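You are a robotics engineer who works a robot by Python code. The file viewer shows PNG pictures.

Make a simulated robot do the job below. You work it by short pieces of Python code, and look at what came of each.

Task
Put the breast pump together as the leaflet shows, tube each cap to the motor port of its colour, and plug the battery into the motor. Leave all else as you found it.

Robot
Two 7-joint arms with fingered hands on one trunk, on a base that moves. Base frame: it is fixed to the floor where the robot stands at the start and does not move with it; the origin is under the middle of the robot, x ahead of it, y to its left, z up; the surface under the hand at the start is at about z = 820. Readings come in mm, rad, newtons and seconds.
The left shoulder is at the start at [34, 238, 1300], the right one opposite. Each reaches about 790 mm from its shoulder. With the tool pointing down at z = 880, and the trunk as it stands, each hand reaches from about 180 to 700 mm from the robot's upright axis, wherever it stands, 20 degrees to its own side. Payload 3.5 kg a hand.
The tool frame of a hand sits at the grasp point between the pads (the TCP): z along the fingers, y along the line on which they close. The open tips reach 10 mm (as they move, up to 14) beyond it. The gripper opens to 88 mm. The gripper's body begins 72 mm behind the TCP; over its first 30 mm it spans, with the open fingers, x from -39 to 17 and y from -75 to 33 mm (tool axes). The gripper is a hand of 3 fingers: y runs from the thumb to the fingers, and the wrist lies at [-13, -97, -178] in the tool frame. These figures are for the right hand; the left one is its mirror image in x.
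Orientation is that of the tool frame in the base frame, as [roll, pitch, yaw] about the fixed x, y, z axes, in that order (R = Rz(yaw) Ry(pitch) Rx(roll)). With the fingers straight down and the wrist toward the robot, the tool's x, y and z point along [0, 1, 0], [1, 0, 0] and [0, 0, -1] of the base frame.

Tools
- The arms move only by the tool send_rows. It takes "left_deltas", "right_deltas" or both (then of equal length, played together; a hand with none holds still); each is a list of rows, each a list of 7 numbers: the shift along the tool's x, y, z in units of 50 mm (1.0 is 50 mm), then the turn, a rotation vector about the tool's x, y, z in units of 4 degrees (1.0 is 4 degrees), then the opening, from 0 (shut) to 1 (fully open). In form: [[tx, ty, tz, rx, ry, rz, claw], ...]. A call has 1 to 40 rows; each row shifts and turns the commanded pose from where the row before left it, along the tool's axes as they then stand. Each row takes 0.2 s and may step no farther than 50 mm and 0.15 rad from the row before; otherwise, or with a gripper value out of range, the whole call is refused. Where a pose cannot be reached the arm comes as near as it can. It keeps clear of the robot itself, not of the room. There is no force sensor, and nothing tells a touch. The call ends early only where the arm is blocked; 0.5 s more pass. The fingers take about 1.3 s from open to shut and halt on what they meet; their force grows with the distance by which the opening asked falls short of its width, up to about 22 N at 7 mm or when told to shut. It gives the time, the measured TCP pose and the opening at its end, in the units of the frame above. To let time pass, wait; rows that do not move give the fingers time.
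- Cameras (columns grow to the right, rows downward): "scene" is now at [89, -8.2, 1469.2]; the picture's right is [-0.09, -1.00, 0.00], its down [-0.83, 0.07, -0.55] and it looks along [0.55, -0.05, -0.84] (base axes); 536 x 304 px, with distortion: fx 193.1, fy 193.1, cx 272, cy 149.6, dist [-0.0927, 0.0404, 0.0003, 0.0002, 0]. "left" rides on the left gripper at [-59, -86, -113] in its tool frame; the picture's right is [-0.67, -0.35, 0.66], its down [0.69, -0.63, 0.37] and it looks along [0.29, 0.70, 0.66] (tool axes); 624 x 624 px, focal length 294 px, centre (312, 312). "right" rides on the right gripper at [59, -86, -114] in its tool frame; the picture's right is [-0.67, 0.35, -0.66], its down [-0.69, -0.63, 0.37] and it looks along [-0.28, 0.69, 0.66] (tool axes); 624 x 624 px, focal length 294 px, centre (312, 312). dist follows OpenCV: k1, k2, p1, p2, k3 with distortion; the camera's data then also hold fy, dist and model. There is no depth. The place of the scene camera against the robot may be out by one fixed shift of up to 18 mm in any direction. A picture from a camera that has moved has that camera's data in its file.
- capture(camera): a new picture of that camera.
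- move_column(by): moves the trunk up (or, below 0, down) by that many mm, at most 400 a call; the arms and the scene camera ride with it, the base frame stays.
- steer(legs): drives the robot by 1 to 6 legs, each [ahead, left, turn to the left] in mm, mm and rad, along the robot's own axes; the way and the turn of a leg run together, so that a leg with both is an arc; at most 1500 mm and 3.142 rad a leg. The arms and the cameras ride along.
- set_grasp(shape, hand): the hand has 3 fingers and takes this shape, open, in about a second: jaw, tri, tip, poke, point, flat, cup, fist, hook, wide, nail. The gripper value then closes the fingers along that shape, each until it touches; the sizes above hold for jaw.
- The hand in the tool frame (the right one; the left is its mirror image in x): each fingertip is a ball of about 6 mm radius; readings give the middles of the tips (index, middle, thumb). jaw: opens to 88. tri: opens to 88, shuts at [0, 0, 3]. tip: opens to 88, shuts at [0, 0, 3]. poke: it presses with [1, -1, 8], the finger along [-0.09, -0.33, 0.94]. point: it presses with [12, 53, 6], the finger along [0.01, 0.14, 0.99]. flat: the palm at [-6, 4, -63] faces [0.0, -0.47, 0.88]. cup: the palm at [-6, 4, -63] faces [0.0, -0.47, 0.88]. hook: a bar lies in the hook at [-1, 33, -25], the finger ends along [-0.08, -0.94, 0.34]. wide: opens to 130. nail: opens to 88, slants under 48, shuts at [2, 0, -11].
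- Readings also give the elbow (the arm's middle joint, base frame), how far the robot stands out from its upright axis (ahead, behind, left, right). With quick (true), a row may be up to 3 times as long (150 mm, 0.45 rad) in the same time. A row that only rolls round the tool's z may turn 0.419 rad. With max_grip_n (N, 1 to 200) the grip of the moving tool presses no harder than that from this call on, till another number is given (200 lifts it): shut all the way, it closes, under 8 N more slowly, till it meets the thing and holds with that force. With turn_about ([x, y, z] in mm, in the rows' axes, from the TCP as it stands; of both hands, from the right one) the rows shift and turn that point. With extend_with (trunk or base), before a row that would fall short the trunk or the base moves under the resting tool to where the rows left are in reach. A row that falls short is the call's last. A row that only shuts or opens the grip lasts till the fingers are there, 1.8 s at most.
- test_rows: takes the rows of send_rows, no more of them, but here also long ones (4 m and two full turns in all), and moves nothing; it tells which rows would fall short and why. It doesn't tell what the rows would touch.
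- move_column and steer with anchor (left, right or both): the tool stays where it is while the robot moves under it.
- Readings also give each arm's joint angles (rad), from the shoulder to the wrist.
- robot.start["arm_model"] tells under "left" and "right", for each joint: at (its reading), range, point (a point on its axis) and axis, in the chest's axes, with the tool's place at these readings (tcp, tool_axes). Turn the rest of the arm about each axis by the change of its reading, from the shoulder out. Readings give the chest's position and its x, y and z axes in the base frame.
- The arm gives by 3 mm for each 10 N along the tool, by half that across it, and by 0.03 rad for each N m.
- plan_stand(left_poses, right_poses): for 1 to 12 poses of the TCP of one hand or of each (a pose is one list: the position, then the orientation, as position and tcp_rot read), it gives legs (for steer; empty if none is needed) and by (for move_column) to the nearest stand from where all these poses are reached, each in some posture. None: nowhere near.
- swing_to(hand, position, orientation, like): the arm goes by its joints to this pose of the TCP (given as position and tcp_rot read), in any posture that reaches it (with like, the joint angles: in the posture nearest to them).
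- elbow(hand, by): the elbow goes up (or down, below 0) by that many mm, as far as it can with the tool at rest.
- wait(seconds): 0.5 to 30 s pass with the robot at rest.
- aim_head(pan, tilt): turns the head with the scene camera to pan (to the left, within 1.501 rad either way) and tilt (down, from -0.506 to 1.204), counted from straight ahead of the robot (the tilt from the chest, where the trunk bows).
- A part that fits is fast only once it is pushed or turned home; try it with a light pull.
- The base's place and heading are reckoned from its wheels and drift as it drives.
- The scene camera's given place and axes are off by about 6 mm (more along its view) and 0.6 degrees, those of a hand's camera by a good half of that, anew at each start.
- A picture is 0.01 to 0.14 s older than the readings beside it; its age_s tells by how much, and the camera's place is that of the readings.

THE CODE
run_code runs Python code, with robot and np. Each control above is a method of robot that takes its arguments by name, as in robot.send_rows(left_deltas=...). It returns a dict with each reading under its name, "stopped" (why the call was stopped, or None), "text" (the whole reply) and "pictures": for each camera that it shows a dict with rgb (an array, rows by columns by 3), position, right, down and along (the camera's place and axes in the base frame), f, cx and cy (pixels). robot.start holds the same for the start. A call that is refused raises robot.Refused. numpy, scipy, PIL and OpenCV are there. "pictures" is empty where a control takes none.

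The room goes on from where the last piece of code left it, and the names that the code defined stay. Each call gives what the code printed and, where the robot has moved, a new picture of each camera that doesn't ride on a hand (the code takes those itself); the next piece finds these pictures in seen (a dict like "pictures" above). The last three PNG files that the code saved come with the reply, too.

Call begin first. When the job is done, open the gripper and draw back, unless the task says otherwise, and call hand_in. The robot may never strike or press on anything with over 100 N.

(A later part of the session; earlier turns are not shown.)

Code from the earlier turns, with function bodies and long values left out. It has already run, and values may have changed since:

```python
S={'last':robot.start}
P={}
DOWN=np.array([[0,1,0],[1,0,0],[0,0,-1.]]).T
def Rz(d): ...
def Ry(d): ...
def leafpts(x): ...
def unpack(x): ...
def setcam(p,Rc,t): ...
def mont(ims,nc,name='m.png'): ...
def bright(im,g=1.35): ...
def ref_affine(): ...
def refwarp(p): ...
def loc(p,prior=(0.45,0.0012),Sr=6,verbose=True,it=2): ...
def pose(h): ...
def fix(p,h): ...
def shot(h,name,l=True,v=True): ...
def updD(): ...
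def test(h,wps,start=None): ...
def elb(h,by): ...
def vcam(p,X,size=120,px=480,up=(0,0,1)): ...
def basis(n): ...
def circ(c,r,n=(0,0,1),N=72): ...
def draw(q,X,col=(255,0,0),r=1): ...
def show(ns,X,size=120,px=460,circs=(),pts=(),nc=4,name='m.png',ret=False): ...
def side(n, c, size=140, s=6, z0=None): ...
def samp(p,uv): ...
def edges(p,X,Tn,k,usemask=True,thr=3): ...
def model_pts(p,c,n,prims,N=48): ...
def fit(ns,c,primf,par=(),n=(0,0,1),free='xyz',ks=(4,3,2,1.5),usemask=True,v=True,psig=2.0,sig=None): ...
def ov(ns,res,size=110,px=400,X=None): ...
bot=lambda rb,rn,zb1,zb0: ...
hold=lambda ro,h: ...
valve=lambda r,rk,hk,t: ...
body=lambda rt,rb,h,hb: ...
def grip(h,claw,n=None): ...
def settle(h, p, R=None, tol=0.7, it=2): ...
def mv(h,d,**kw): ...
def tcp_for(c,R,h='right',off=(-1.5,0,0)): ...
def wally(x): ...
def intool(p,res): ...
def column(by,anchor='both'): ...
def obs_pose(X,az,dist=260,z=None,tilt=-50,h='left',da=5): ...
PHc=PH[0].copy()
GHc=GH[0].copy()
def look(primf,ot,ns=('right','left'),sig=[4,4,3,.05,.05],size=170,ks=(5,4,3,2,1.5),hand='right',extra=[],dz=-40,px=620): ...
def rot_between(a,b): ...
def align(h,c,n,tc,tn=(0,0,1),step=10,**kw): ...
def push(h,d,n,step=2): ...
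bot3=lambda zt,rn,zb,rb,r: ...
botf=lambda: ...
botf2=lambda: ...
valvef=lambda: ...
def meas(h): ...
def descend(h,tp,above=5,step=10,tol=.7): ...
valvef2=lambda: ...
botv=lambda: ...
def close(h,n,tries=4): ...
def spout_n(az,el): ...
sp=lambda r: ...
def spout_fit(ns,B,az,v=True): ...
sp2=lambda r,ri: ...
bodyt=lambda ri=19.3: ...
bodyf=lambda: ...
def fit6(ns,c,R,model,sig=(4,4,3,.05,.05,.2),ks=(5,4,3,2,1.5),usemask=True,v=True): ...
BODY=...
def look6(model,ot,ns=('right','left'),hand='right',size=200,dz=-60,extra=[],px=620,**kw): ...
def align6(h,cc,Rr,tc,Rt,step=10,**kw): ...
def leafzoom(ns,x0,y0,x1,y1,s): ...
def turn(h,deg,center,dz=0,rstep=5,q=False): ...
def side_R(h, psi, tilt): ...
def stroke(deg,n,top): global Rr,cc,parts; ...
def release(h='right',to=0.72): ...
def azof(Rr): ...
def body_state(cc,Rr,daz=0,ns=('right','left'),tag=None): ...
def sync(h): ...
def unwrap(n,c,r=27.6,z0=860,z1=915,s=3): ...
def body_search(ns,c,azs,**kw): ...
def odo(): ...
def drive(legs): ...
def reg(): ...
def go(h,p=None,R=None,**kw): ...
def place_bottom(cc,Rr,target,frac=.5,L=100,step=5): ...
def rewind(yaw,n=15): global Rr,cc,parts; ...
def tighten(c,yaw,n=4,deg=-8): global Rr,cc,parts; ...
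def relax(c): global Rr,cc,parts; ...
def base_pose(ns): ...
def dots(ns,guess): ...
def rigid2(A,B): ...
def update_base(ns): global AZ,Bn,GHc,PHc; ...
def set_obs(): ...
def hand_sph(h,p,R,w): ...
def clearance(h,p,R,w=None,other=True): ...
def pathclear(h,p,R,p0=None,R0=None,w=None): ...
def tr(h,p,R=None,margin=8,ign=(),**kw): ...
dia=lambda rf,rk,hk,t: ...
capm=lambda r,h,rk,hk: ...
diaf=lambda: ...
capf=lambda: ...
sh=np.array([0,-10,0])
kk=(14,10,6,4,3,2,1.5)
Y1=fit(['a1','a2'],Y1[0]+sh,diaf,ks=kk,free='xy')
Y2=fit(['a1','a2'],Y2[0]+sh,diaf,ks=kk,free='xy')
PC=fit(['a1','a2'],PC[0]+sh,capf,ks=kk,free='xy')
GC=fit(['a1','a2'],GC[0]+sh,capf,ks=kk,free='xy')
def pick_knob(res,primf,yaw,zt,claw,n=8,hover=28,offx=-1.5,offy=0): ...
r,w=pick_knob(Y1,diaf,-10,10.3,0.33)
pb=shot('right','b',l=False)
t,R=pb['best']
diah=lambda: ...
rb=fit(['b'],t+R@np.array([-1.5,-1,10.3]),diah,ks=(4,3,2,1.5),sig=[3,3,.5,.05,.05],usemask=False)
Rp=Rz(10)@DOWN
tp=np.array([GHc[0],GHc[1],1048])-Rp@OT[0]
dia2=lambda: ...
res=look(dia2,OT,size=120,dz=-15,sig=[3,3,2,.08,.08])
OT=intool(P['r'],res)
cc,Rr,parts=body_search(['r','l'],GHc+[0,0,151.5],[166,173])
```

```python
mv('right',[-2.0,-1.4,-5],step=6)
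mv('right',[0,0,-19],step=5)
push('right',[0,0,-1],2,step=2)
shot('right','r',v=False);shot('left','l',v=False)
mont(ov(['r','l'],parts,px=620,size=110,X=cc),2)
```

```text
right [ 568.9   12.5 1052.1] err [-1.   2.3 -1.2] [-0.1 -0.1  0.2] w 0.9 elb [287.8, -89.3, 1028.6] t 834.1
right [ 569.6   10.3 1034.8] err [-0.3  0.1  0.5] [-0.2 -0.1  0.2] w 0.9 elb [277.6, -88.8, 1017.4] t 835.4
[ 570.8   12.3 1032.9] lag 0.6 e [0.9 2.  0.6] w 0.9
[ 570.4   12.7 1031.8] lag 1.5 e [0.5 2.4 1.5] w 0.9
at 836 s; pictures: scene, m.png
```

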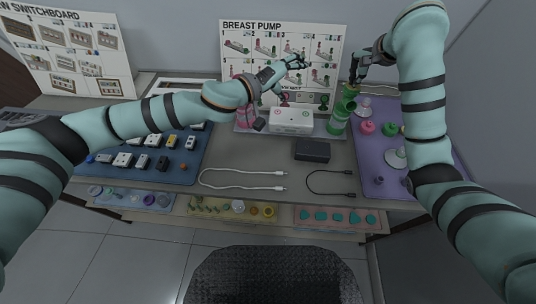

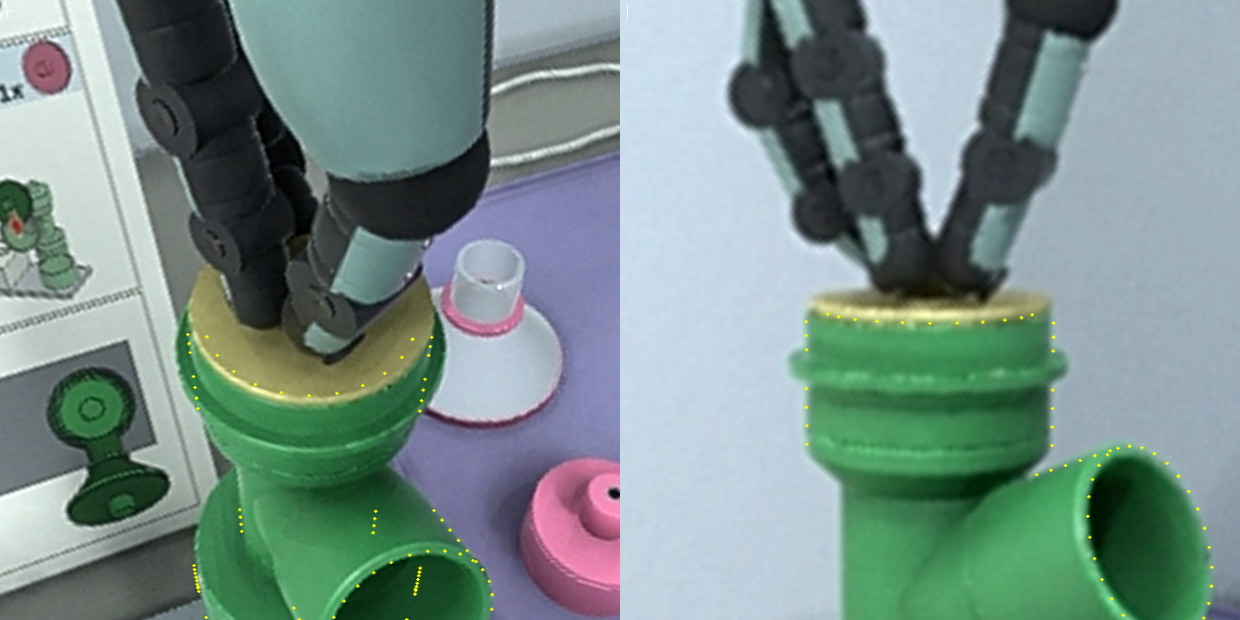

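```python
push('right',[0,0,-1],2,step=1.5)
mv('right',[0,0,5.5],step=3)
grip('right',0.28)
mv('right',[0,0,40],step=10)
shot('right','r',v=False);shot('left','l',v=False)
rd=fit(['r','l'],cc+[0,0,1.5],diaf,sig=[3,3,2,.03,.03]);print(rd[0]-cc)
ims=ov(['r','l'],[rd],px=460,size=100)
tr('right',[560,-130,1070],Rz(0)@DOWN,q=True)
tr('left',[450,330,1130],Rz(-55)@Ry(-45)@DOWN,q=True)
tr('left',[470,500,1110],q=True)
tr('left',*obs_pose([597,328,1010],-65,dist=290,z=1060))
r,w=pick_knob(Y2,diaf,-10,10.3,0.33,offx=-1)
mv('right',[0,0,25],step=7)
pb=shot('right','b',l=False);t,R=pb['best']
rb=fit(['b'],t+R@np.array([-2,-1,10.3]),diah,ks=(4,3,2,1.5),sig=[3,3,.5,.05,.05],usemask=False);OT=intool(pb,rb);print(OT)
mont(ims+ov(['c'],r,px=460,size=100)+ov(['b'],rb,px=460,size=100),4)
```

```text
[ 569.3   11.6 1030.7] lag 1.9 e [-0.6  1.3  1.9] w 1.2
[ 569.4   11.7 1030.4] lag 3.2 e [-0.4  1.4  3.2] w 1.1
right [ 570.4   10.1 1033.9] err [ 0.5 -0.1  1.1] [-0.1 -0.1  0.2] w 1.3 elb [278.8, -90.1, 1018.3] t 838.3
grip right 28.0 [[5.1, 19.4, 2.0], [-9.5, 17.6, 3.7], [0.3, -19.1, 2.4]] None
right [ 571.1   12.  1074.6] err [1.2 1.8 1.8] [-0.1 -0.1  0.2] w 28.0 elb [297.6, -86.1, 1040.6] t 841.4
fit c [ 572.57    6.27 1020.15] n [-0.    0.01  1.  ] par [] med 0.25 150
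[ 1.52 -0.48  1.52]
left [ 595.1  496.7 1053.8] err [-1.2 -0.8  2.2] [ 0.1  0.  -0.2] w 87.1 elb [214.3, 710.2, 1135.1] t 848.1
settle right [ 0.5 -0.5  1.1] cmd-off [-0.8 -2.3 -0.1]
fit c [ 559.03 -253.56  844.12] n [ 0. -0.  1.] par [] med 0.28 80
intool [-1.87  0.2  38.7 ]
descend err [ 0.1 -0.6  0.5]
grip right 8.5 [[4.8, 8.8, 3.4], [-9.5, 7.4, 3.2], [0.9, -10.4, 1.9]] None
closed right 8.5 [[4.8, 8.8, 3.4], [-9.5, 7.4, 3.2], [0.9, -10.4, 1.9]]
right [ 557.8 -253.   879.9] err [0.6 0.9 1.4] [-0.2 -0.1 -0.2] w 8.4 elb [187.0, -171.2, 986.0] t 857.6
fit c [ 558.1  -253.88  869.99] n [0.06 0.05 1.  ] par [] med 0.15 41
(array([-1.08,  0.36,  9.81]), array([ 0.06,  0.05, -1.  ]))
at 858 s; pictures: scene, m.png
```

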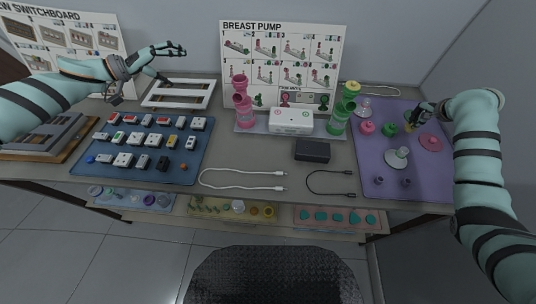

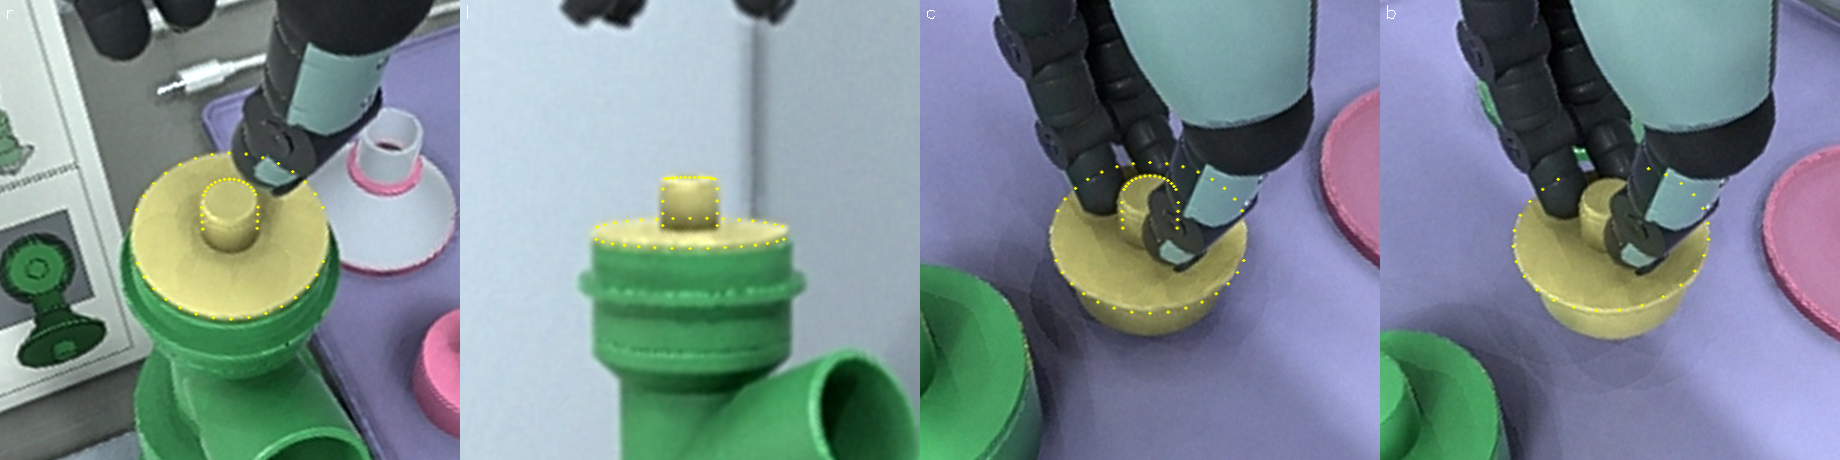

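```python
Rp=Rz(35)@DOWN
tr('right',[500,-160,1085],Rz(0)@DOWN,q=True)
tr('right',[490,150,1085],Rz(25)@DOWN,q=True)
tp=np.array([597.7,328.3,1048])-Rp@OT[0]
tr('right',[tp[0],tp[1],1080],Rp,q=True)
go('right',tp,Rp,step=10)
res=look(dia2,OT,size=120,dz=-15,sig=[3,3,2,.08,.08]);OT=intool(P['r'],res)
cc,Rr,parts=body_search(['r','l'],PHc+[0,0,151.5],[176]);PBODY=(cc,Rr)
mont(ov(['r','l'],[res]+parts,px=620,size=130,X=res[0]-[0,0,25]),2)
print(cc-(res[0]-19*res[1]))
```

```text
right [ 596.3  331.1 1058.3] err [-0.5  2.1  0.5] [-0.1  0.   0.2] w 0.1 elb [345.2, 56.8, 1146.8] t 867.1
loc 50 dt [-0.03 -0.55  0.16] dr [-0.09 -0.01  0.  ] rms 0.03
loc 90 dt [-0.98  0.07 -0.08] dr [ 0.1  -0.14  0.02] rms 0.053
fit c [ 598.59  333.04 1046.52] n [-0.22  0.12  0.97] par [] med 0.28 49
intool [-1.24  2.94 11.29] [ 0.23 -0.11 -0.97] tcp [ 595.49  332.4  1057.82] cmd [ 596.78  328.98 1057.81]
fit6 c [ 597.27  327.67 1018.7 ] z [-0.01 -0.01  1.  ] az 175.4 med 0.27 200
[-5.53 -3.   -9.45]
at 867 s; pictures: scene, m.png
```

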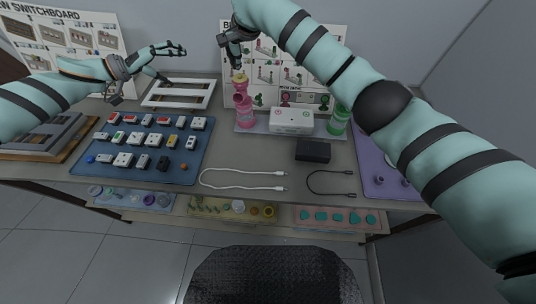

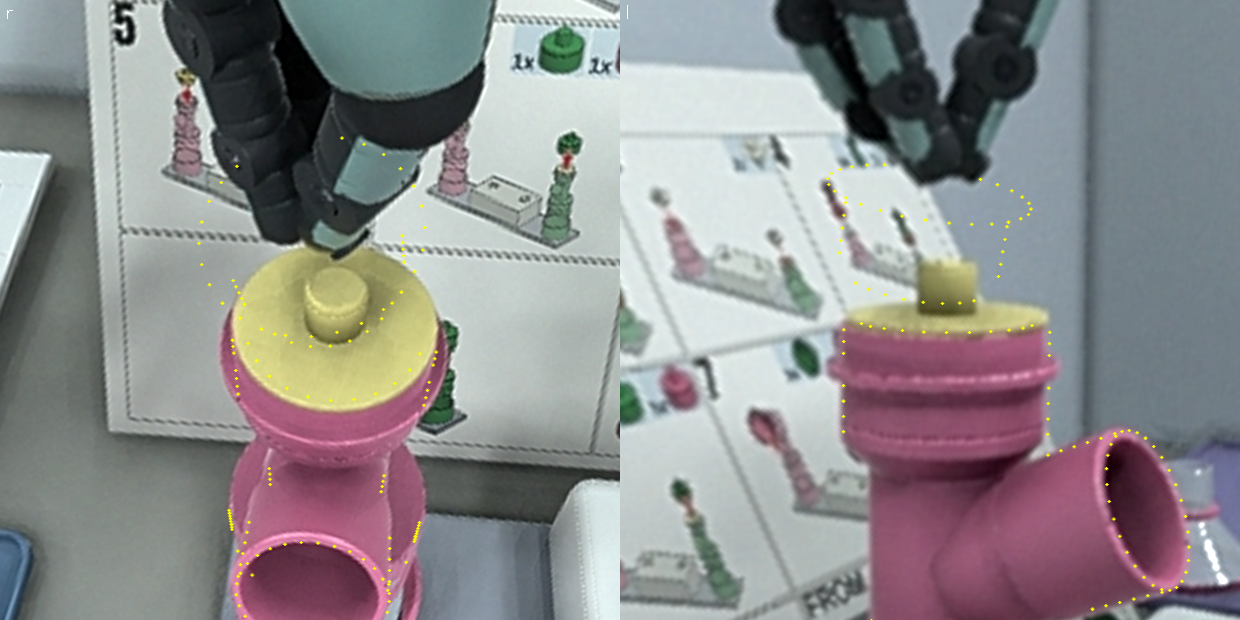

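```python
rd=fit(['r','l'],cc+[0,0,1.5],diaf,sig=[3,3,2,.03,.03],usemask=False);print(rd[0]-cc)
tp=rd[0]+[0,0,11+9+3]-Rp@np.array([1.5,0,0])
mv('right',tp-meas('right'),step=6)
push('right',[0,0,-1],4,step=1.5)
mv('right',[0,0,35],step=10);grip('right',0.72)
shot('right','r',v=False);shot('left','l',v=False)
cc,Rr,parts=body_search(['r','l'],PHc+[0,0,151.5],[176]);PBODY=(cc,Rr)
rd=fit(['r','l'],cc+[0,0,1.5],diaf,sig=[3,3,2,.03,.03],usemask=False);print(rd[0]-cc)
mont(ov(['r','l'],[rd],px=620,size=100),2)
```

```text
fit c [ 596.89  327.75 1020.16] n [-0.  0.  1.] par [] med 0.24 155
[-0.39  0.08  1.46]
right [ 598.8  324.5 1043.8] err [0.1 1.1 0.8] [-0.1  0.   0.2] w 0.1 elb [345.5, 51.4, 1137.5] t 868.8
[ 598.5  324.5 1042.1] lag 0.6 e [-0.1  1.1  0.6] w 0.1
[ 597.5  324.4 1041.6] lag 1.6 e [-1.1  1.   1.6] w 0.1
[ 597.8  324.9 1041.3] lag 2.8 e [-0.8  1.5  2.8] w 0.1
[ 596.8  324.7 1041.8] lag 4.8 e [-1.9  1.3  4.8] w 0.1
right [ 598.4  323.9 1073.8] err [-0.3  0.5  1.8] [-0.1 -0.1  0.1] w 0.1 elb [349.9, 55.0, 1151.1] t 871.7
grip right 64.6 [[5.5, 38.3, 3.2], [-9.9, 38.3, 3.1], [-0.3, -37.8, 3.1]] None
fit6 c [ 597.63  327.48 1018.69] z [-0.   -0.01  1.  ] az 176.2 med 0.34 207
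fit c [ 596.74  327.56 1020.35] n [-0. -0.  1.] par [] med 0.25 159
[-0.89  0.08  1.66]
at 873 s; pictures: scene, m.png
```

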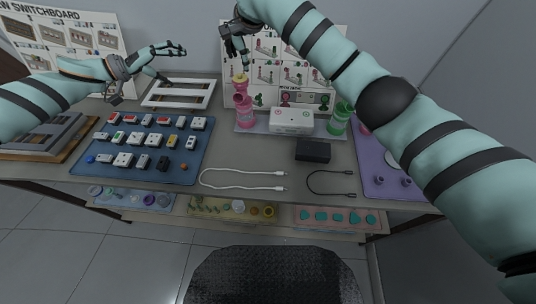

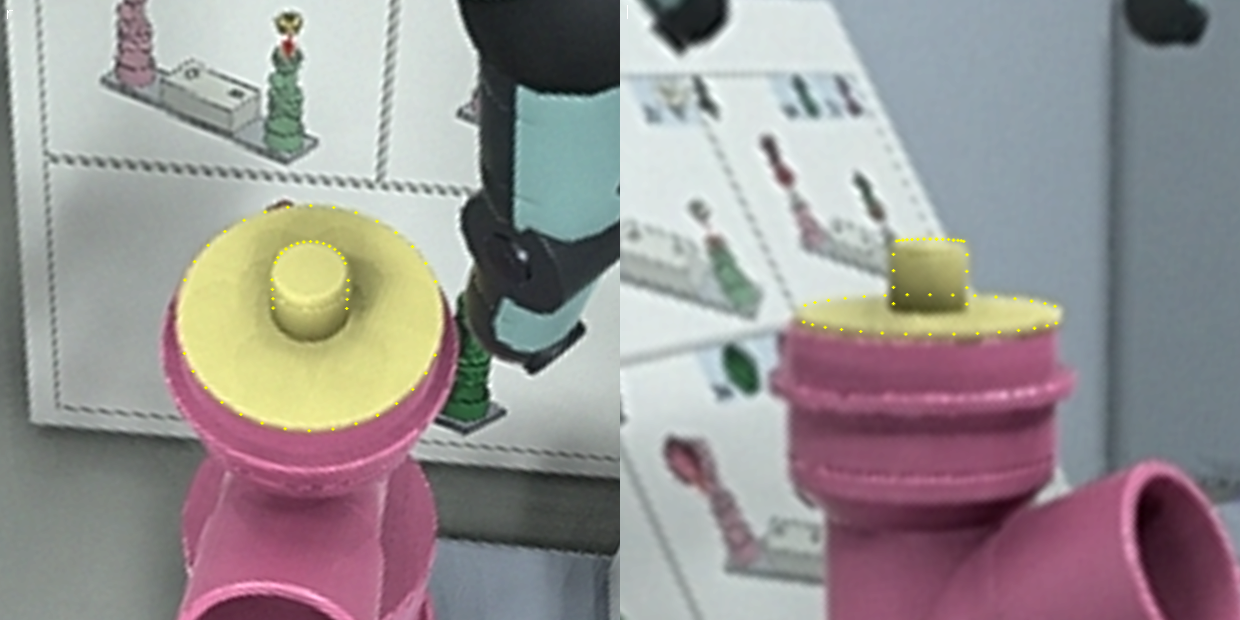

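```python
S['htop']=1010;set_obs()
tr('right',[490,150,1090],Rz(25)@DOWN,q=True)
tr('right',[500,-140,1070],Rz(10)@DOWN,q=True)
r,w=pick_knob(PC,capf,15,-8,0.75,n=14,hover=40,offx=-1,offy=-.5)
mv('right',[0,0,25],step=7)
pb=shot('right','b',l=False);t,R=pb['best']
caph=lambda:[('c',0,24.5,[(-100,100)]),('c',-26.6,24.5,'front'),('s',-24,-2,24.5,6),('c',15.5,8.4,'back'),('s',2,13,8.5,5)]
rb=fit(['b'],t+R@np.array([-1,-1,-8]),caph,ks=(4,3,2,1.5),sig=[3,3,.5,.05,.05],usemask=False);OT=intool(pb,rb);print(OT)
ims=ov(['c'],r,px=460,size=100)+ov(['b'],rb,px=460,size=100)
tr('right',[520,-150,1000],q=True)
tr('right',[500,-130,1085],q=True)
tr('right',[490,150,1085],Rz(25)@DOWN,q=True)
tp=np.array([597.5,327.5,1018.6+26.6+18])-Rp@OT[0]
tr('right',[tp[0],tp[1],1085],Rp,q=True)
go('right',tp,Rp,step=10)
res=look(caph,OT,size=120,dz=-15,sig=[3,3,2,.08,.08]);OT=intool(P['r'],res)
cc,Rr,parts=body_search(['r','l'],PHc+[0,0,151.5],[176]);PBODY=(cc,Rr)
mont(ims+ov(['r','l'],[res]+parts,px=460,size=130,X=res[0]-[0,0,25]),4)
print(cc-(res[0]-26.6*res[1]))
```

```text
settle right [ 1.  -0.3 -0.1] cmd-off [ 1.7 -0.8  1.4]
fit c [ 570.94 -110.01  850.14] n [ 0. -0.  1.] par [] med 0.26 95
intool [-1.91 -1.37 31.74]
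descend err [ 0.8 -0.2  0.7]
grip right 41.7 [[5.4, 25.6, 2.3], [-9.3, 25.4, 2.9], [-0.2, -31.3, 1.7]] None
closed right 41.8 [[5.4, 25.6, 2.3], [-9.3, 25.4, 2.9], [-0.2, -31.3, 1.7]]
right [ 572.4 -108.1  868. ] err [1.1 1.5 0.7] [-0.4  0.1 -0.1] w 41.8 elb [199.7, -189.2, 1008.2] t 889.2
fit c [ 569.51 -109.22  875.13] n [-0.04  0.04  1.  ] par [] med 0.23 75
(array([-0.08, -3.03, -7.99]), array([ 0.04, -0.04, -1.  ]))
right [ 599.5  329.5 1053.6] err [-0.5  0.2 -1.6] [-0.2 -0.3  0.2] w 41.1 elb [347.1, 52.0, 1155.5] t 899.3
loc 49 dt [-0.67  0.62 -0.29] dr [ 0.04 -0.02 -0.06] rms 0.036
loc 83 dt [-1.01  0.11 -0.22] dr [ 0.08 -0.15  0.02] rms 0.047
fit c [ 598.17  326.94 1061.48] n [-0.01  0.    1.  ] par [] med 0.22 126
intool [-1.91 -2.09 -7.36] [ 0.   -0.01 -1.  ] tcp [ 598.79  329.68 1054.12] cmd [ 599.94  329.3  1055.21]
fit6 c [ 597.7   329.94 1018.4 ] z [-0.    0.02  1.  ] az 177.7 med 0.35 225
[ -0.74   3.05 -16.48]
at 899 s; pictures: scene, m.png
```

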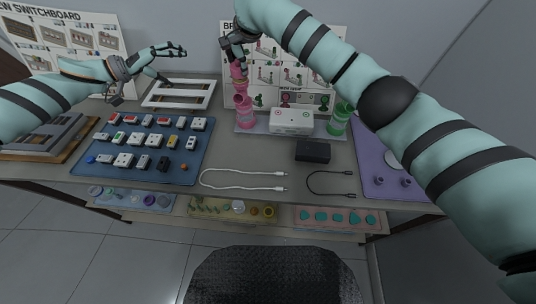

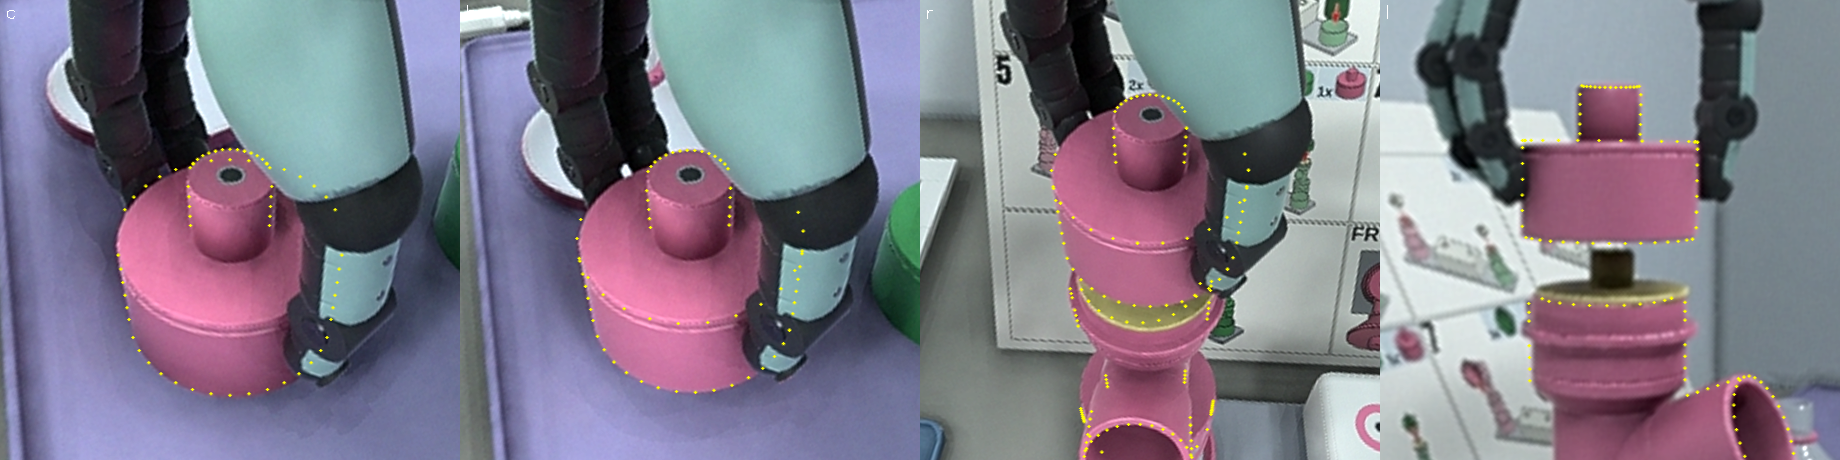

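```python
PT=np.array([597.4,327.5,1018.65])
mv('right',[-0.9,0.6,-11.5],step=4)
res=look(caph,OT,size=120,dz=-15,sig=[3,3,2,.08,.08]);OT=intool(P['r'],res)
d=PT-(res[0]-26.6*res[1]);print(d)
mv('right',[d[0],d[1],-1],step=3)
push('right',[0,0,-1],6,step=2)
res=look(caph,OT,size=120,dz=-15,sig=[3,3,2,.08,.08]);OT=intool(P['r'],res);print(res[0]-26.6*res[1]-PT)
```

```text
right [ 599.4  331.7 1042.6] err [ 0.4  1.8 -1.1] [-0.1 -0.2  0.2] w 41.1 elb [347.7, 50.7, 1146.9] t 900.3
loc 47 dt [-0.37  0.28  0.25] dr [-0.05 -0.01  0.03] rms 0.034
loc 84 dt [-0.94  0.12 -0.16] dr [ 0.09 -0.14  0.01] rms 0.047
fit c [ 597.44  329.21 1051.46] n [-0.01 -0.01  1.  ] par [] med 0.29 134
intool [-1.92 -2.53 -7.39] [-0.   -0.01 -1.  ] tcp [ 598.42  332.21 1044.06] cmd [ 599.04  329.9  1043.71]
[-0.25 -1.84 -6.21]
right [ 599.5  328.9 1042.8] err [0.7 0.8 0.1] [-0.2 -0.4  0.2] w 41.1 elb [346.8, 49.2, 1148.1] t 900.9
[ 598.7  329.2 1041.7] lag 1.0 e [-0.1  1.2  1. ] w 41.1
[ 598.6  330.1 1037.3] lag -1.4 e [-0.2  2.  -1.4] w 41.1
[ 598.   328.9 1035.9] lag -0.8 e [-0.8  0.8 -0.8] w 41.1
[ 598.3  328.6 1035. ] lag 0.3 e [-0.5  0.5  0.3] w 40.4
[ 597.9  329.2 1031.8] lag -0.9 e [-0.9  1.1 -0.9] w 40.6
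[ 598.   329.1 1030.2] lag -0.5 e [-0.7  1.  -0.5] w 40.6
loc 43 dt [-0.68 -0.13  0.9 ] dr [-0.04 -0.03 -0.04] rms 0.034
loc 88 dt [-1.01  0.05 -0.03] dr [ 0.1  -0.14  0.01] rms 0.052
fit c [ 596.25  326.18 1037.04] n [0.02 0.02 1.  ] par [] med 0.26 133
intool [-1.75 -2.23 -6.44] [ 0.    0.02 -1.  ] tcp [ 597.08  328.87 1030.59] cmd [ 598.79  328.07 1030.71]
[-1.59 -1.78 -8.2 ]
at 904 s; pictures: scene, m.png
```

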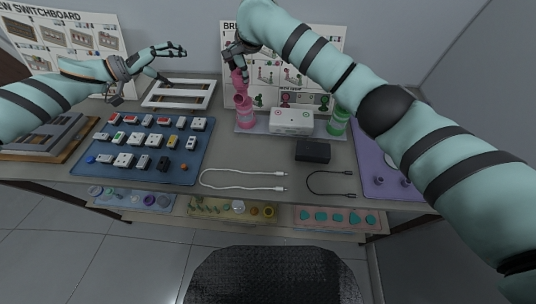

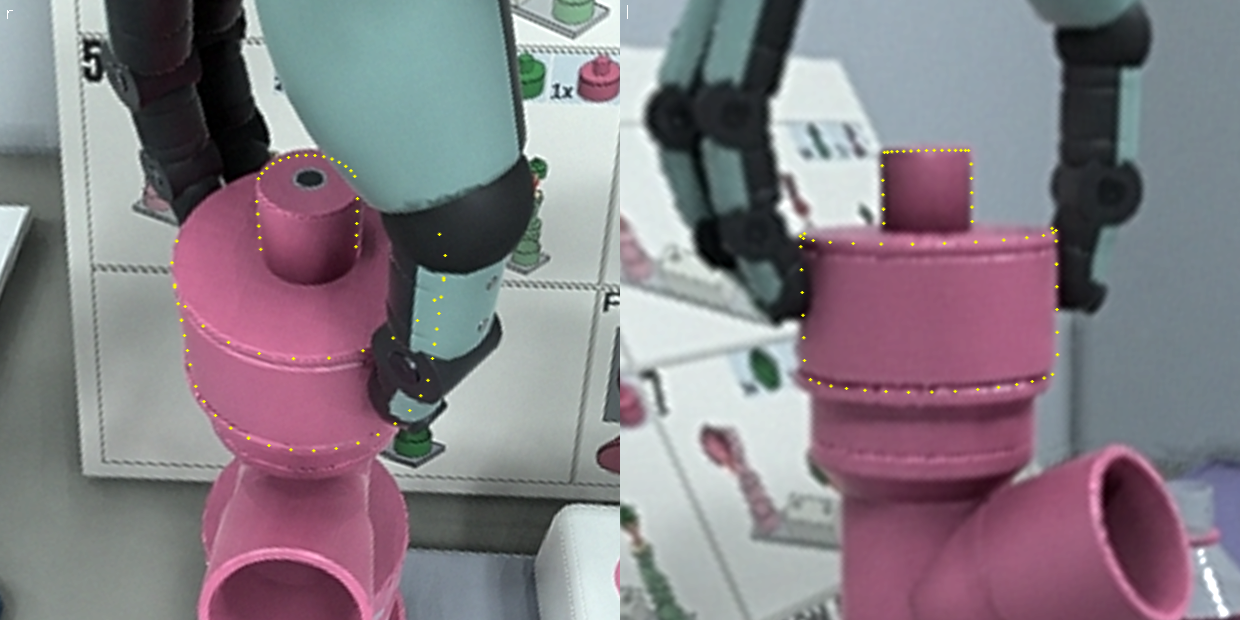

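```python
mv('right',[0.8,0.8,0],q=True)
push('right',[0,0,-1],4,step=1.8)
res=look(caph,OT,size=120,dz=-15,sig=[3,3,2,.08,.08]);OT=intool(P['r'],res);print(res[0]-26.6*res[1]-PT)
P['l0']=P['l']
mv('right',[0,0,7],step=3)
push('right',[0,0,1],3,step=2)
res=look(caph,OT,size=120,dz=-15,sig=[3,3,2,.08,.08]);print(res[0]-26.6*res[1]-PT)
mont([side(n,PT,size=200,s=4,z0=860) for n in ['l0','l']],2)
```

```text
[ 599.2  329.3 1030. ] lag 1.1 e [-0.4  0.5  1.1] w 40.8
[ 599.5  329.4 1029.5] lag 2.4 e [-0.1  0.5  2.4] w 40.7
[ 599.6  328.5 1028.9] lag 3.6 e [ 0.1 -0.4  3.6] w 40.7
[ 598.5  329.3 1029.4] lag 5.9 e [-1.1  0.4  5.9] w 41.0
loc 42 dt [-0.53  0.69 -0.91] dr [-0.04  0.09  0.03] rms 0.037
loc 87 dt [-1.68  0.02 -0.86] dr [ 0.12 -0.03  0.07] rms 0.046
fit c [ 595.79  327.29 1035.84] n [-0.02  0.04  1.  ] par [] med 0.43 133
intool [-0.89 -2.33 -7.39] [ 0.04  0.01 -1.  ] tcp [ 597.22  329.35 1028.46] cmd [ 599.59  328.87 1023.51]
[-1.07 -1.18 -9.38]
right [ 600.   329.6 1029.8] err [ 0.4  0.7 -0.7] [-0.2 -0.1  0.2] w 41.0 elb [348.3, 50.0, 1140.4] t 907.2
[ 599.5  329.6 1033.1] lag -0.6 e [-0.1  0.7  0.6] w 40.8
[ 600.1  329.8 1034.2] lag 0.3 e [ 0.5  0.9 -0.3] w 40.8
[ 599.   330.  1036.5] lag -0.0 e [-0.6  1.1  0. ] w 40.8
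loc 45 dt [-1.05  0.1   0.56] dr [-0.04 -0.02 -0.04] rms 0.033
loc 85 dt [-1.83 -1.08 -0.48] dr [ 0.05 -0.08 -0.03] rms 0.049
fit c [ 597.96  326.88 1043.95] n [ 0.01 -0.01  1.  ] par [] med 0.23 133
intool [-2.24 -2.06 -7.03] [-0.02 -0.   -1.  ] tcp [ 598.37  329.87 1036.92] cmd [ 599.59  328.87 1036.51]
[ 0.3  -0.21 -1.29]
at 909 s; pictures: scene, m.png
```

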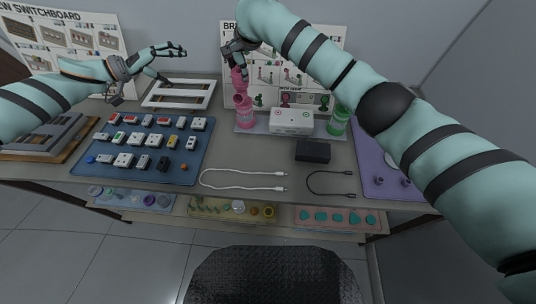

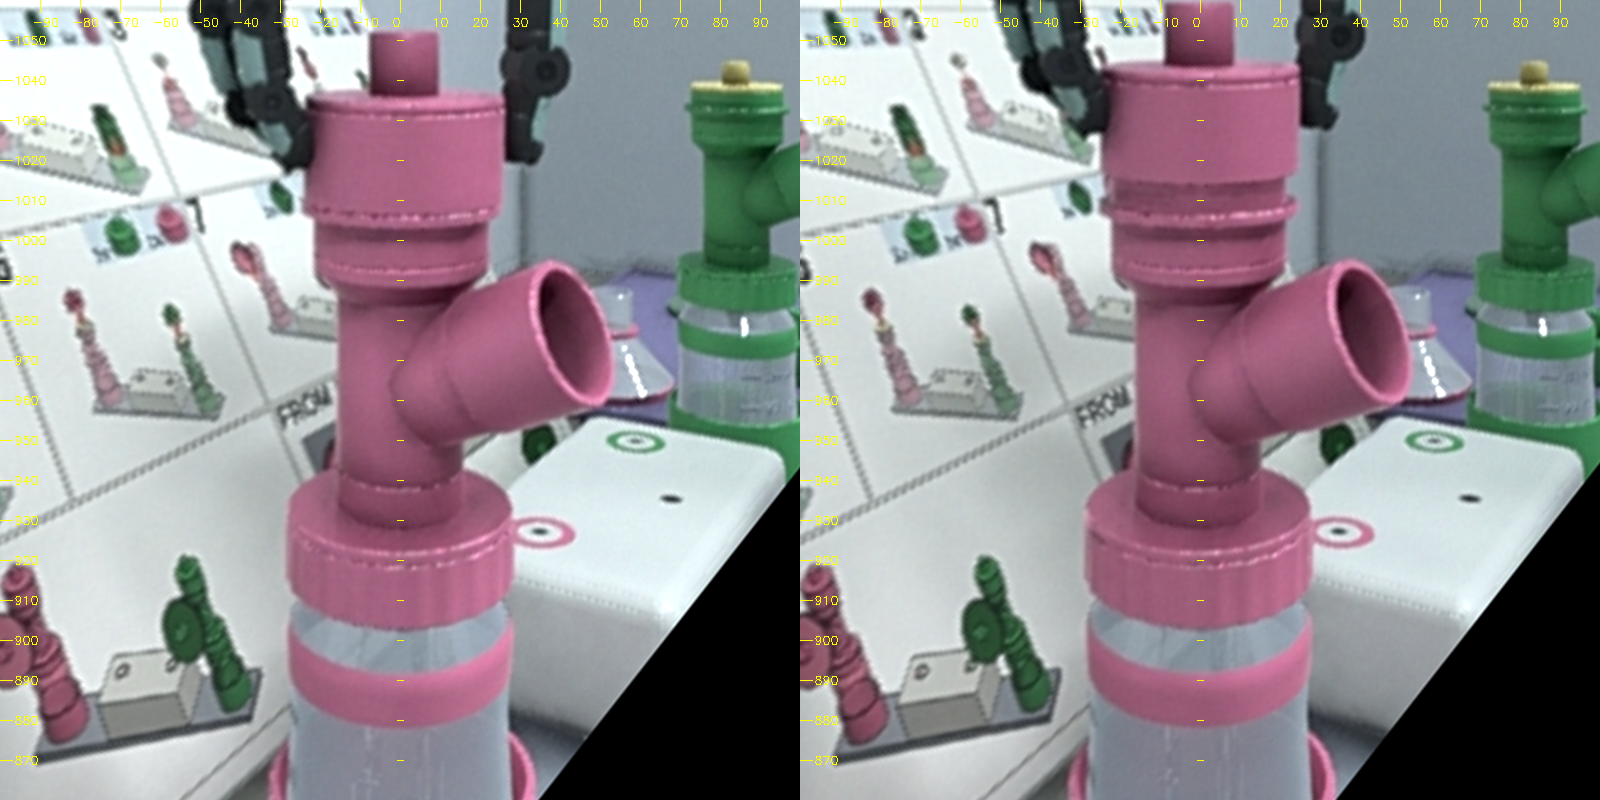

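```python
mv('right',[-0.3,0.3,-7],step=2)
grip('right',0,20)
push('right',[0,0,-1],7,step=2)
res=look(caph,OT,size=120,dz=-15,sig=[3,3,2,.08,.08]);OT=intool(P['r'],res);print(res[0]-26.6*res[1]-PT)
P['l0']=P['l']
mv('right',[0,0,13],step=3)
push('right',[0,0,1],3,step=2)
res=look(caph,OT,size=120,dz=-15,sig=[3,3,2,.08,.08]);print(res[0]-26.6*res[1]-PT)
mont([side(n,PT,size=200,s=4,z0=860) for n in ['l0','l']],2)
```

```text
right [ 599.9  329.2 1031. ] err [ 0.6 -0.   1.5] [-0.  -0.1  0.2] w 40.8 elb [344.6, 49.2, 1136.0] t 910.3
grip right 39.1 [[5.3, 24.4, 2.9], [-10.3, 25.3, 4.4], [-0.4, -30.5, 2.5]] None
[ 599.2  329.9 1029.7] lag 2.2 e [-0.1  0.7  2.2] w 39.2
[ 599.3  329.4 1028.8] lag 3.3 e [0.  0.3 3.3] w 38.6
[ 599.1  330.5 1028. ] lag 4.4 e [-0.1  1.4  4.4] w 38.4
[ 597.7  330.7 1027.1] lag 5.6 e [-1.6  1.6  5.6] w 38.4
[ 597.5  330.5 1026.7] lag 7.2 e [-1.8  1.4  7.2] w 38.5
[ 598.5  330.7 1027.2] lag 9.7 e [-0.8  1.6  9.7] w 38.5
[ 598.2  330.5 1027.3] lag 11.8 e [-1.1  1.4 11.8] w 38.5
loc 42 dt [-0.61  0.62 -0.43] dr [-0.04  0.03 -0.01] rms 0.036
loc 86 dt [-1.19  0.17  0.8 ] dr [ 0.02 -0.12 -0.03] rms 0.047
fit c [ 596.11  327.78 1035.74] n [-0.03  0.02  1.  ] par [] med 0.35 132
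intool [-2.22 -2.01 -8.64] [ 0.03 -0.01 -1.  ] tcp [ 596.56  330.75 1027.11] cmd [ 599.29  329.17 1015.51]
[-0.38 -0.26 -9.48]
right [ 598.4  330.3 1029.2] err [-0.9  1.1  0.7] [-0.2 -0.2  0.1] w 38.2 elb [344.4, 48.6, 1139.6] t 917.0
[ 598.6  330.1 1029.6] lag 0.9 e [-0.7  0.9 -0.9] w 39.2
[ 597.8  329.9 1031.4] lag 1.1 e [-1.5  0.8 -1.1] w 39.2
[ 597.8  329.3 1033.6] lag 0.9 e [-1.5  0.1 -0.9] w 39.2
loc 44 dt [-0.49  1.14 -0.16] dr [ 0.07 -0.02 -0.01] rms 0.034
loc 90 dt [-0.06 -0.6   0.96] dr [-0.   -0.16 -0.09] rms 0.047
fit c [ 596.42  328.01 1039.82] n [-0.03  0.03  1.  ] par [] med 0.41 137
intool [-1.18 -2.36 -6.56] [ 0.04 -0.   -1.  ] tcp [ 597.68  330.32 1033.26] cmd [ 599.29  329.17 1034.51]
[-0.25 -0.36 -5.4 ]
at 919 s; pictures: scene, m.png
```

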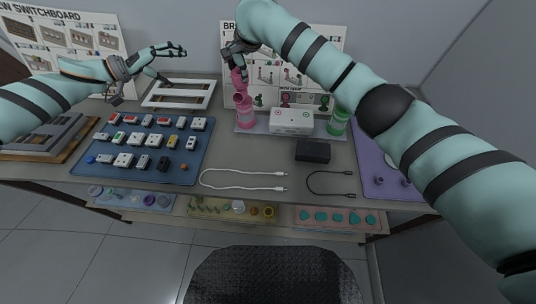

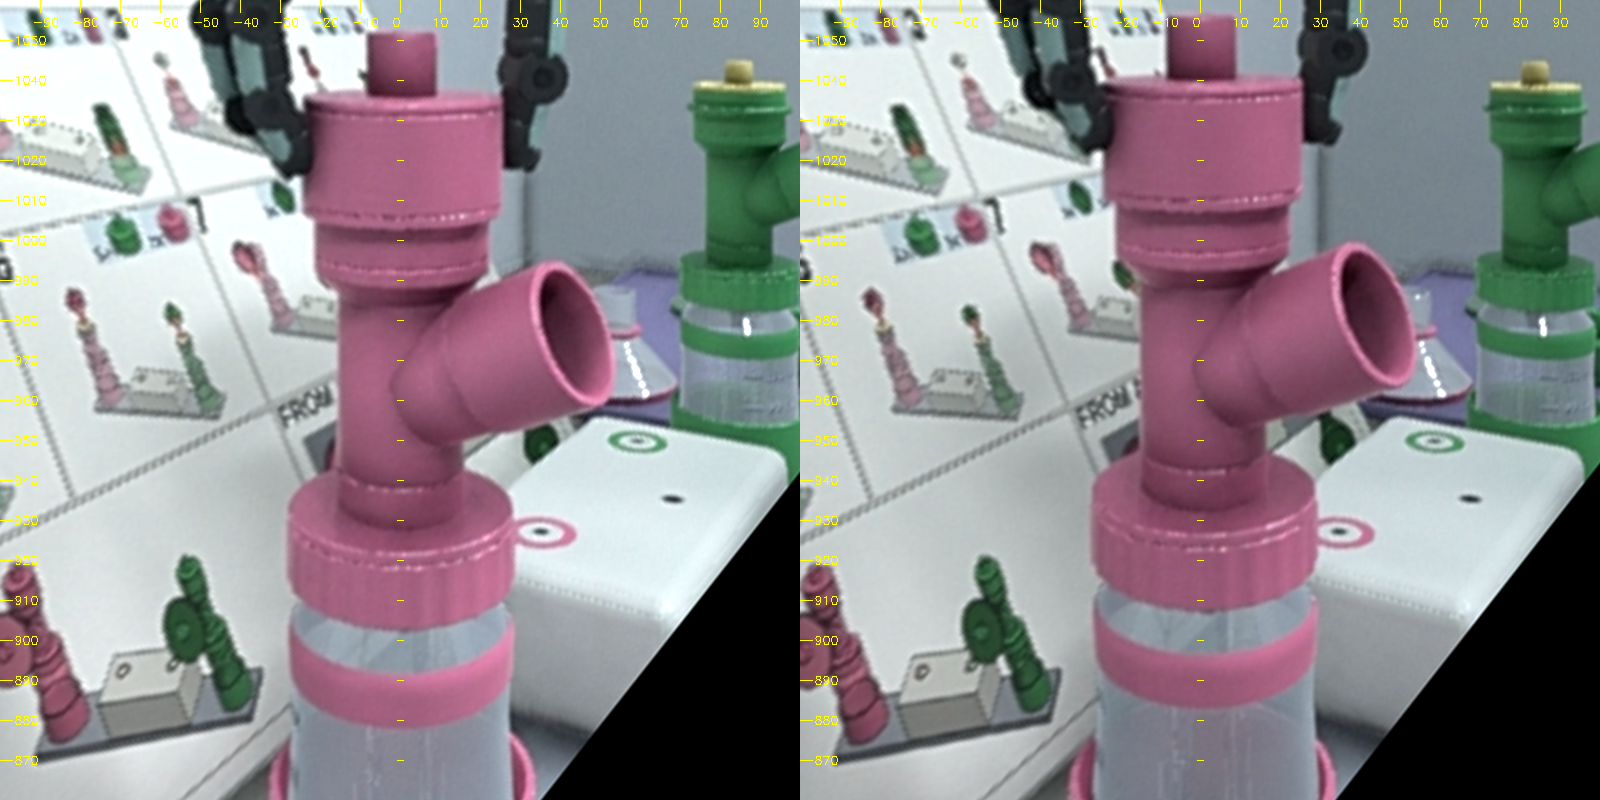

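```python
mv('right',[0.3,-0.5,-5.5],step=2)
release(to=0.78);mv('right',[0,0,50],step=15)
shot('right','r',v=False);shot('left','l',v=False)
PCin=fit(['r','l'],[597,327.5,1036],capf,sig=[3,3,2,.01,.01])
BODYC=[((0,0,0),(0,0,1),[('s',-98,-84,28,8),('c',-100,28,[(-80,-45),(45,80)]),('s',-24,-14,21.9,4),('s',-76,-66,15.7,4),('s',-7,15,24.5,6),('s',19,31,8.5,5),('c',33,8.4,'back'),('c',17.5,24.5,[(100,150),(-150,-100)])]),BODY[1]]
cc,Rr,parts=fit6(['r','l'],[597,327.5,1018.6],Rz(176),BODYC,sig=(3,3,2,.012,.012,.3));PBODY=(cc,Rr)
ims=ov(['r','l'],parts,px=460,size=200,X=cc-[0,0,40])
tr('right',[490,150,1100],Rz(25)@DOWN,q=True)
Rp=Rz(10)@DOWN
tr('right',[571,7,1090],Rp,q=True,claw=0.0)
tr('left',[470,480,1130],Rz(-55)@Ry(-45)@DOWN,q=True)
tr('left',[470,300,1130],q=True)
tr('left',*obs_pose([572,8,1010],-55,dist=300,z=1060))
shot('right','r',v=False);shot('left','l',v=False)
rd=fit(['r','l'],[572,6.5,1020.2],diaf,sig=[3,3,2,.03,.03],usemask=False)
tp=rd[0]+[0,0,11+9+3]-Rp@np.array([-1,0,0])
mv('right',tp+[0,0,6]-meas('right'),step=10);mv('right',tp-meas('right'),step=4)
push('right',[0,0,-1],7,step=2)
shot('right','r',v=False);shot('left','l',v=False)
mont(ims+ov(['r','l'],[rd],px=460,size=100),4)
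```

```text
right [ 598.4  329.7 1029.2] err [-1.2  1.   0.2] [-0.1 -0.1  0.1] w 39.3 elb [344.8, 52.0, 1138.2] t 919.9
grip right 53.9 [[5.0, 32.6, 2.6], [-9.8, 33.7, 4.5], [-0.2, -34.1, 3.5]] None
grip right 69.2 [[4.8, 39.7, 3.0], [-10.4, 39.9, 3.9], [-0.1, -41.3, 3.3]] None
right [ 600.9  329.1 1079.5] err [1.3 0.5 0.5] [-0.2 -0.2  0.2] w 69.2 elb [351.6, 55.5, 1166.4] t 924.2
fit c [ 596.76  325.67 1036.26] n [0.01 0.   1.  ] par [] med 0.26 153
fit6 c [ 596.89  325.72 1018.46] z [ 0.   -0.01  1.  ] az 176.5 med 0.32 285
left [ 536.4  184.5 1051.8] err [0.2 1.5 0.2] [-0.   0.1  0.3] w 87.1 elb [301.5, 609.0, 1127.9] t 933.8
fit c [ 571.61    6.79 1020.5 ] n [-0.01  0.01  1.  ] par [] med 0.24 164
right [ 575.7    8.1 1049.6] err [ 1.7  2.3 -0.6] [-0.3 -0.1  0.2] w 0.0 elb [281.2, -183.4, 1106.9] t 935.6
right [ 571.     7.2 1045.9] err [0.7 2.2 1.7] [-0.3 -0.1  0.2] w 0.0 elb [274.1, -185.9, 1102.5] t 936.4
[ 571.     7.6 1041.8] lag -0.3 e [ 0.7  2.5 -0.3] w 0.0
[ 570.     6.3 1040.1] lag -0.1 e [-0.3  1.2 -0.1] w 0.0
[ 570.7    6.5 1039.8] lag 1.7 e [0.4 1.4 1.7] w 0.0
[ 570.6    6.5 1039.7] lag 3.5 e [0.3 1.4 3.5] w 0.0
[ 570.8    7.4 1040.1] lag 5.9 e [0.5 2.4 5.9] w 0.0
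[ 570.7    7.6 1040. ] lag 7.9 e [0.4 2.6 7.9] w 0.0
[ 570.3    7.2 1039.9] lag 9.7 e [0.  2.2 9.7] w 0.0
at 939 s; pictures: scene, m.png
```

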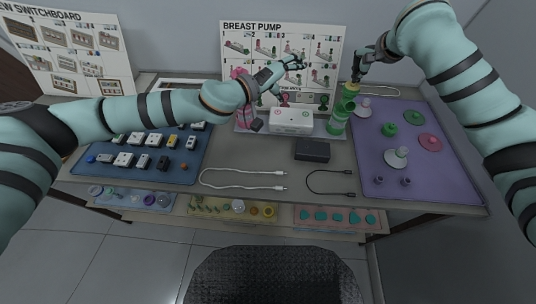

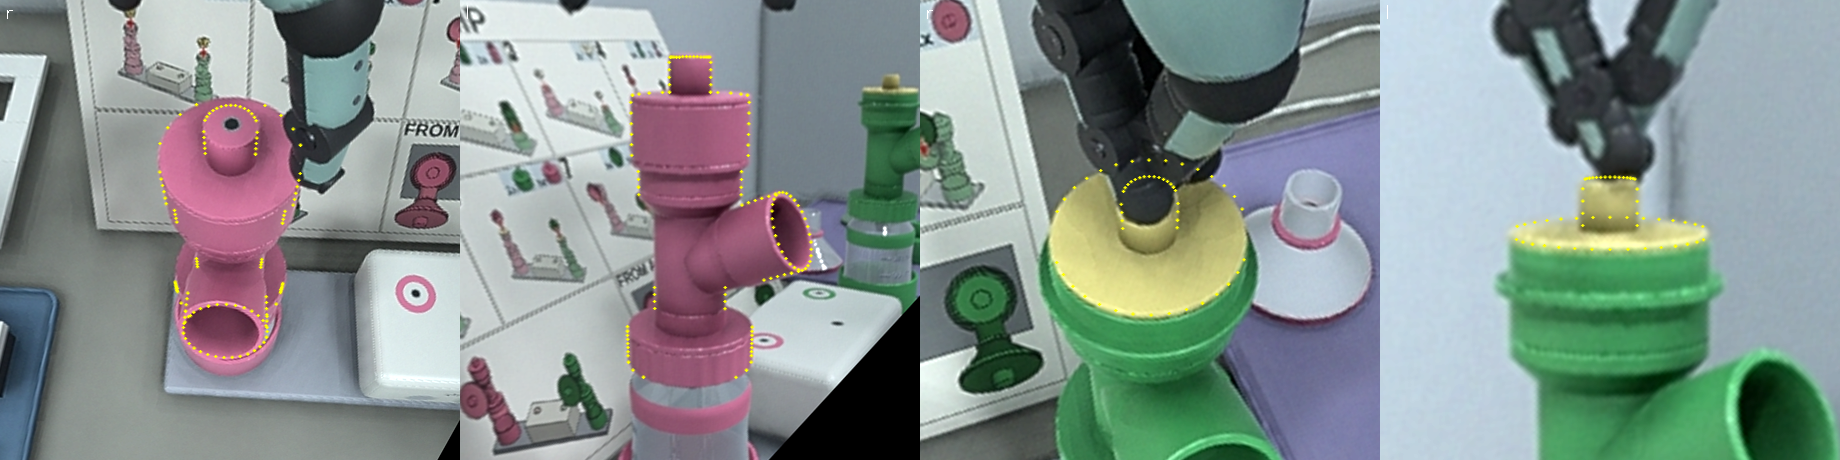

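```python
push('right',[0,0,-1],1,step=2)
mv('right',[0,0,20],step=4)
grip('right',0.33)
descend('right',tcp_for(rd[0]+[0,0,10.5],Rp,off=(-1.3,0,0)))
close('right',8)
mv('right',[0,0,6],step=2)
shot('left','l0',v=False)
mv('right',[0,0,-6.5],step=2)
push('right',[0,0,-1],1,step=2)
mv('right',[0,0,2.5],step=3)
grip('right',0.28)
mv('right',[0,0,40],step=10)
shot('right','r',v=False);shot('left','l',v=False)
cc,Rr,parts=body_search(['r','l'],GHc+[0,0,151.5],[170,176]);GBODY=(cc,Rr)
rd=fit(['r','l'],cc+[0,0,1.5],diaf,sig=[3,3,2,.03,.03]);print(rd[0]-cc)
mont([side(n,cc,size=140,s=5,z0=920) for n in ['l0','l']],2)
```

```text
[ 570.     7.1 1039.9] lag 11.7 e [-0.3  2.  11.7] w 0.0
right [ 571.3    6.5 1048.6] err [1.  1.5 0.4] [-0.3 -0.1  0.2] w 0.0 elb [280.5, -190.3, 1104.7] t 941.3
grip right 27.6 [[5.4, 19.8, 3.0], [-8.9, 20.9, 2.8], [0.3, -20.8, 3.1]] None
descend err [1.1 0.5 0.3]
grip right 5.0 [[4.4, 11.2, 4.4], [-10.4, 7.9, 2.7], [-0.5, -9.2, 2.5]] None
closed right 5.0 [[4.4, 11.2, 4.4], [-10.4, 7.9, 2.7], [-0.5, -9.2, 2.5]]
right [ 571.5    7.  1037.5] err [0.4 1.4 0.7] [-0.3 -0.1  0.1] w 4.7 elb [273.8, -189.0, 1097.3] t 948.3
right [ 572.4    7.4 1031.5] err [1.3 1.8 1.2] [-0.2 -0.1  0.2] w 4.7 elb [276.0, -182.8, 1095.2] t 949.4
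[ 571.     7.5 1031. ] lag 2.6 e [-0.1  1.9  2.6] w 4.7
right [ 571.4    6.2 1031.6] err [0.3 0.6 0.8] [-0.2  0.1  0.2] w 6.4 elb [273.4, -185.2, 1095.0] t 950.5
grip right 23.8 [[5.3, 17.4, 3.1], [-8.9, 17.7, 3.3], [0.3, -18.3, 3.2]] None
right [ 571.3    6.1 1071.9] err [0.2 0.5 1.1] [-0.3 -0.1  0.1] w 23.8 elb [282.5, -188.4, 1116.4] t 953.7
fit6 c [ 570.93    7.54 1019.01] z [-0. -0.  1.] az 175.1 med 0.43 209
fit c [ 572.74    6.6  1020.65] n [-0.01  0.01  1.  ] par [] med 0.22 158
[ 1.81 -0.95  1.64]
at 954 s; pictures: scene, m.png
```

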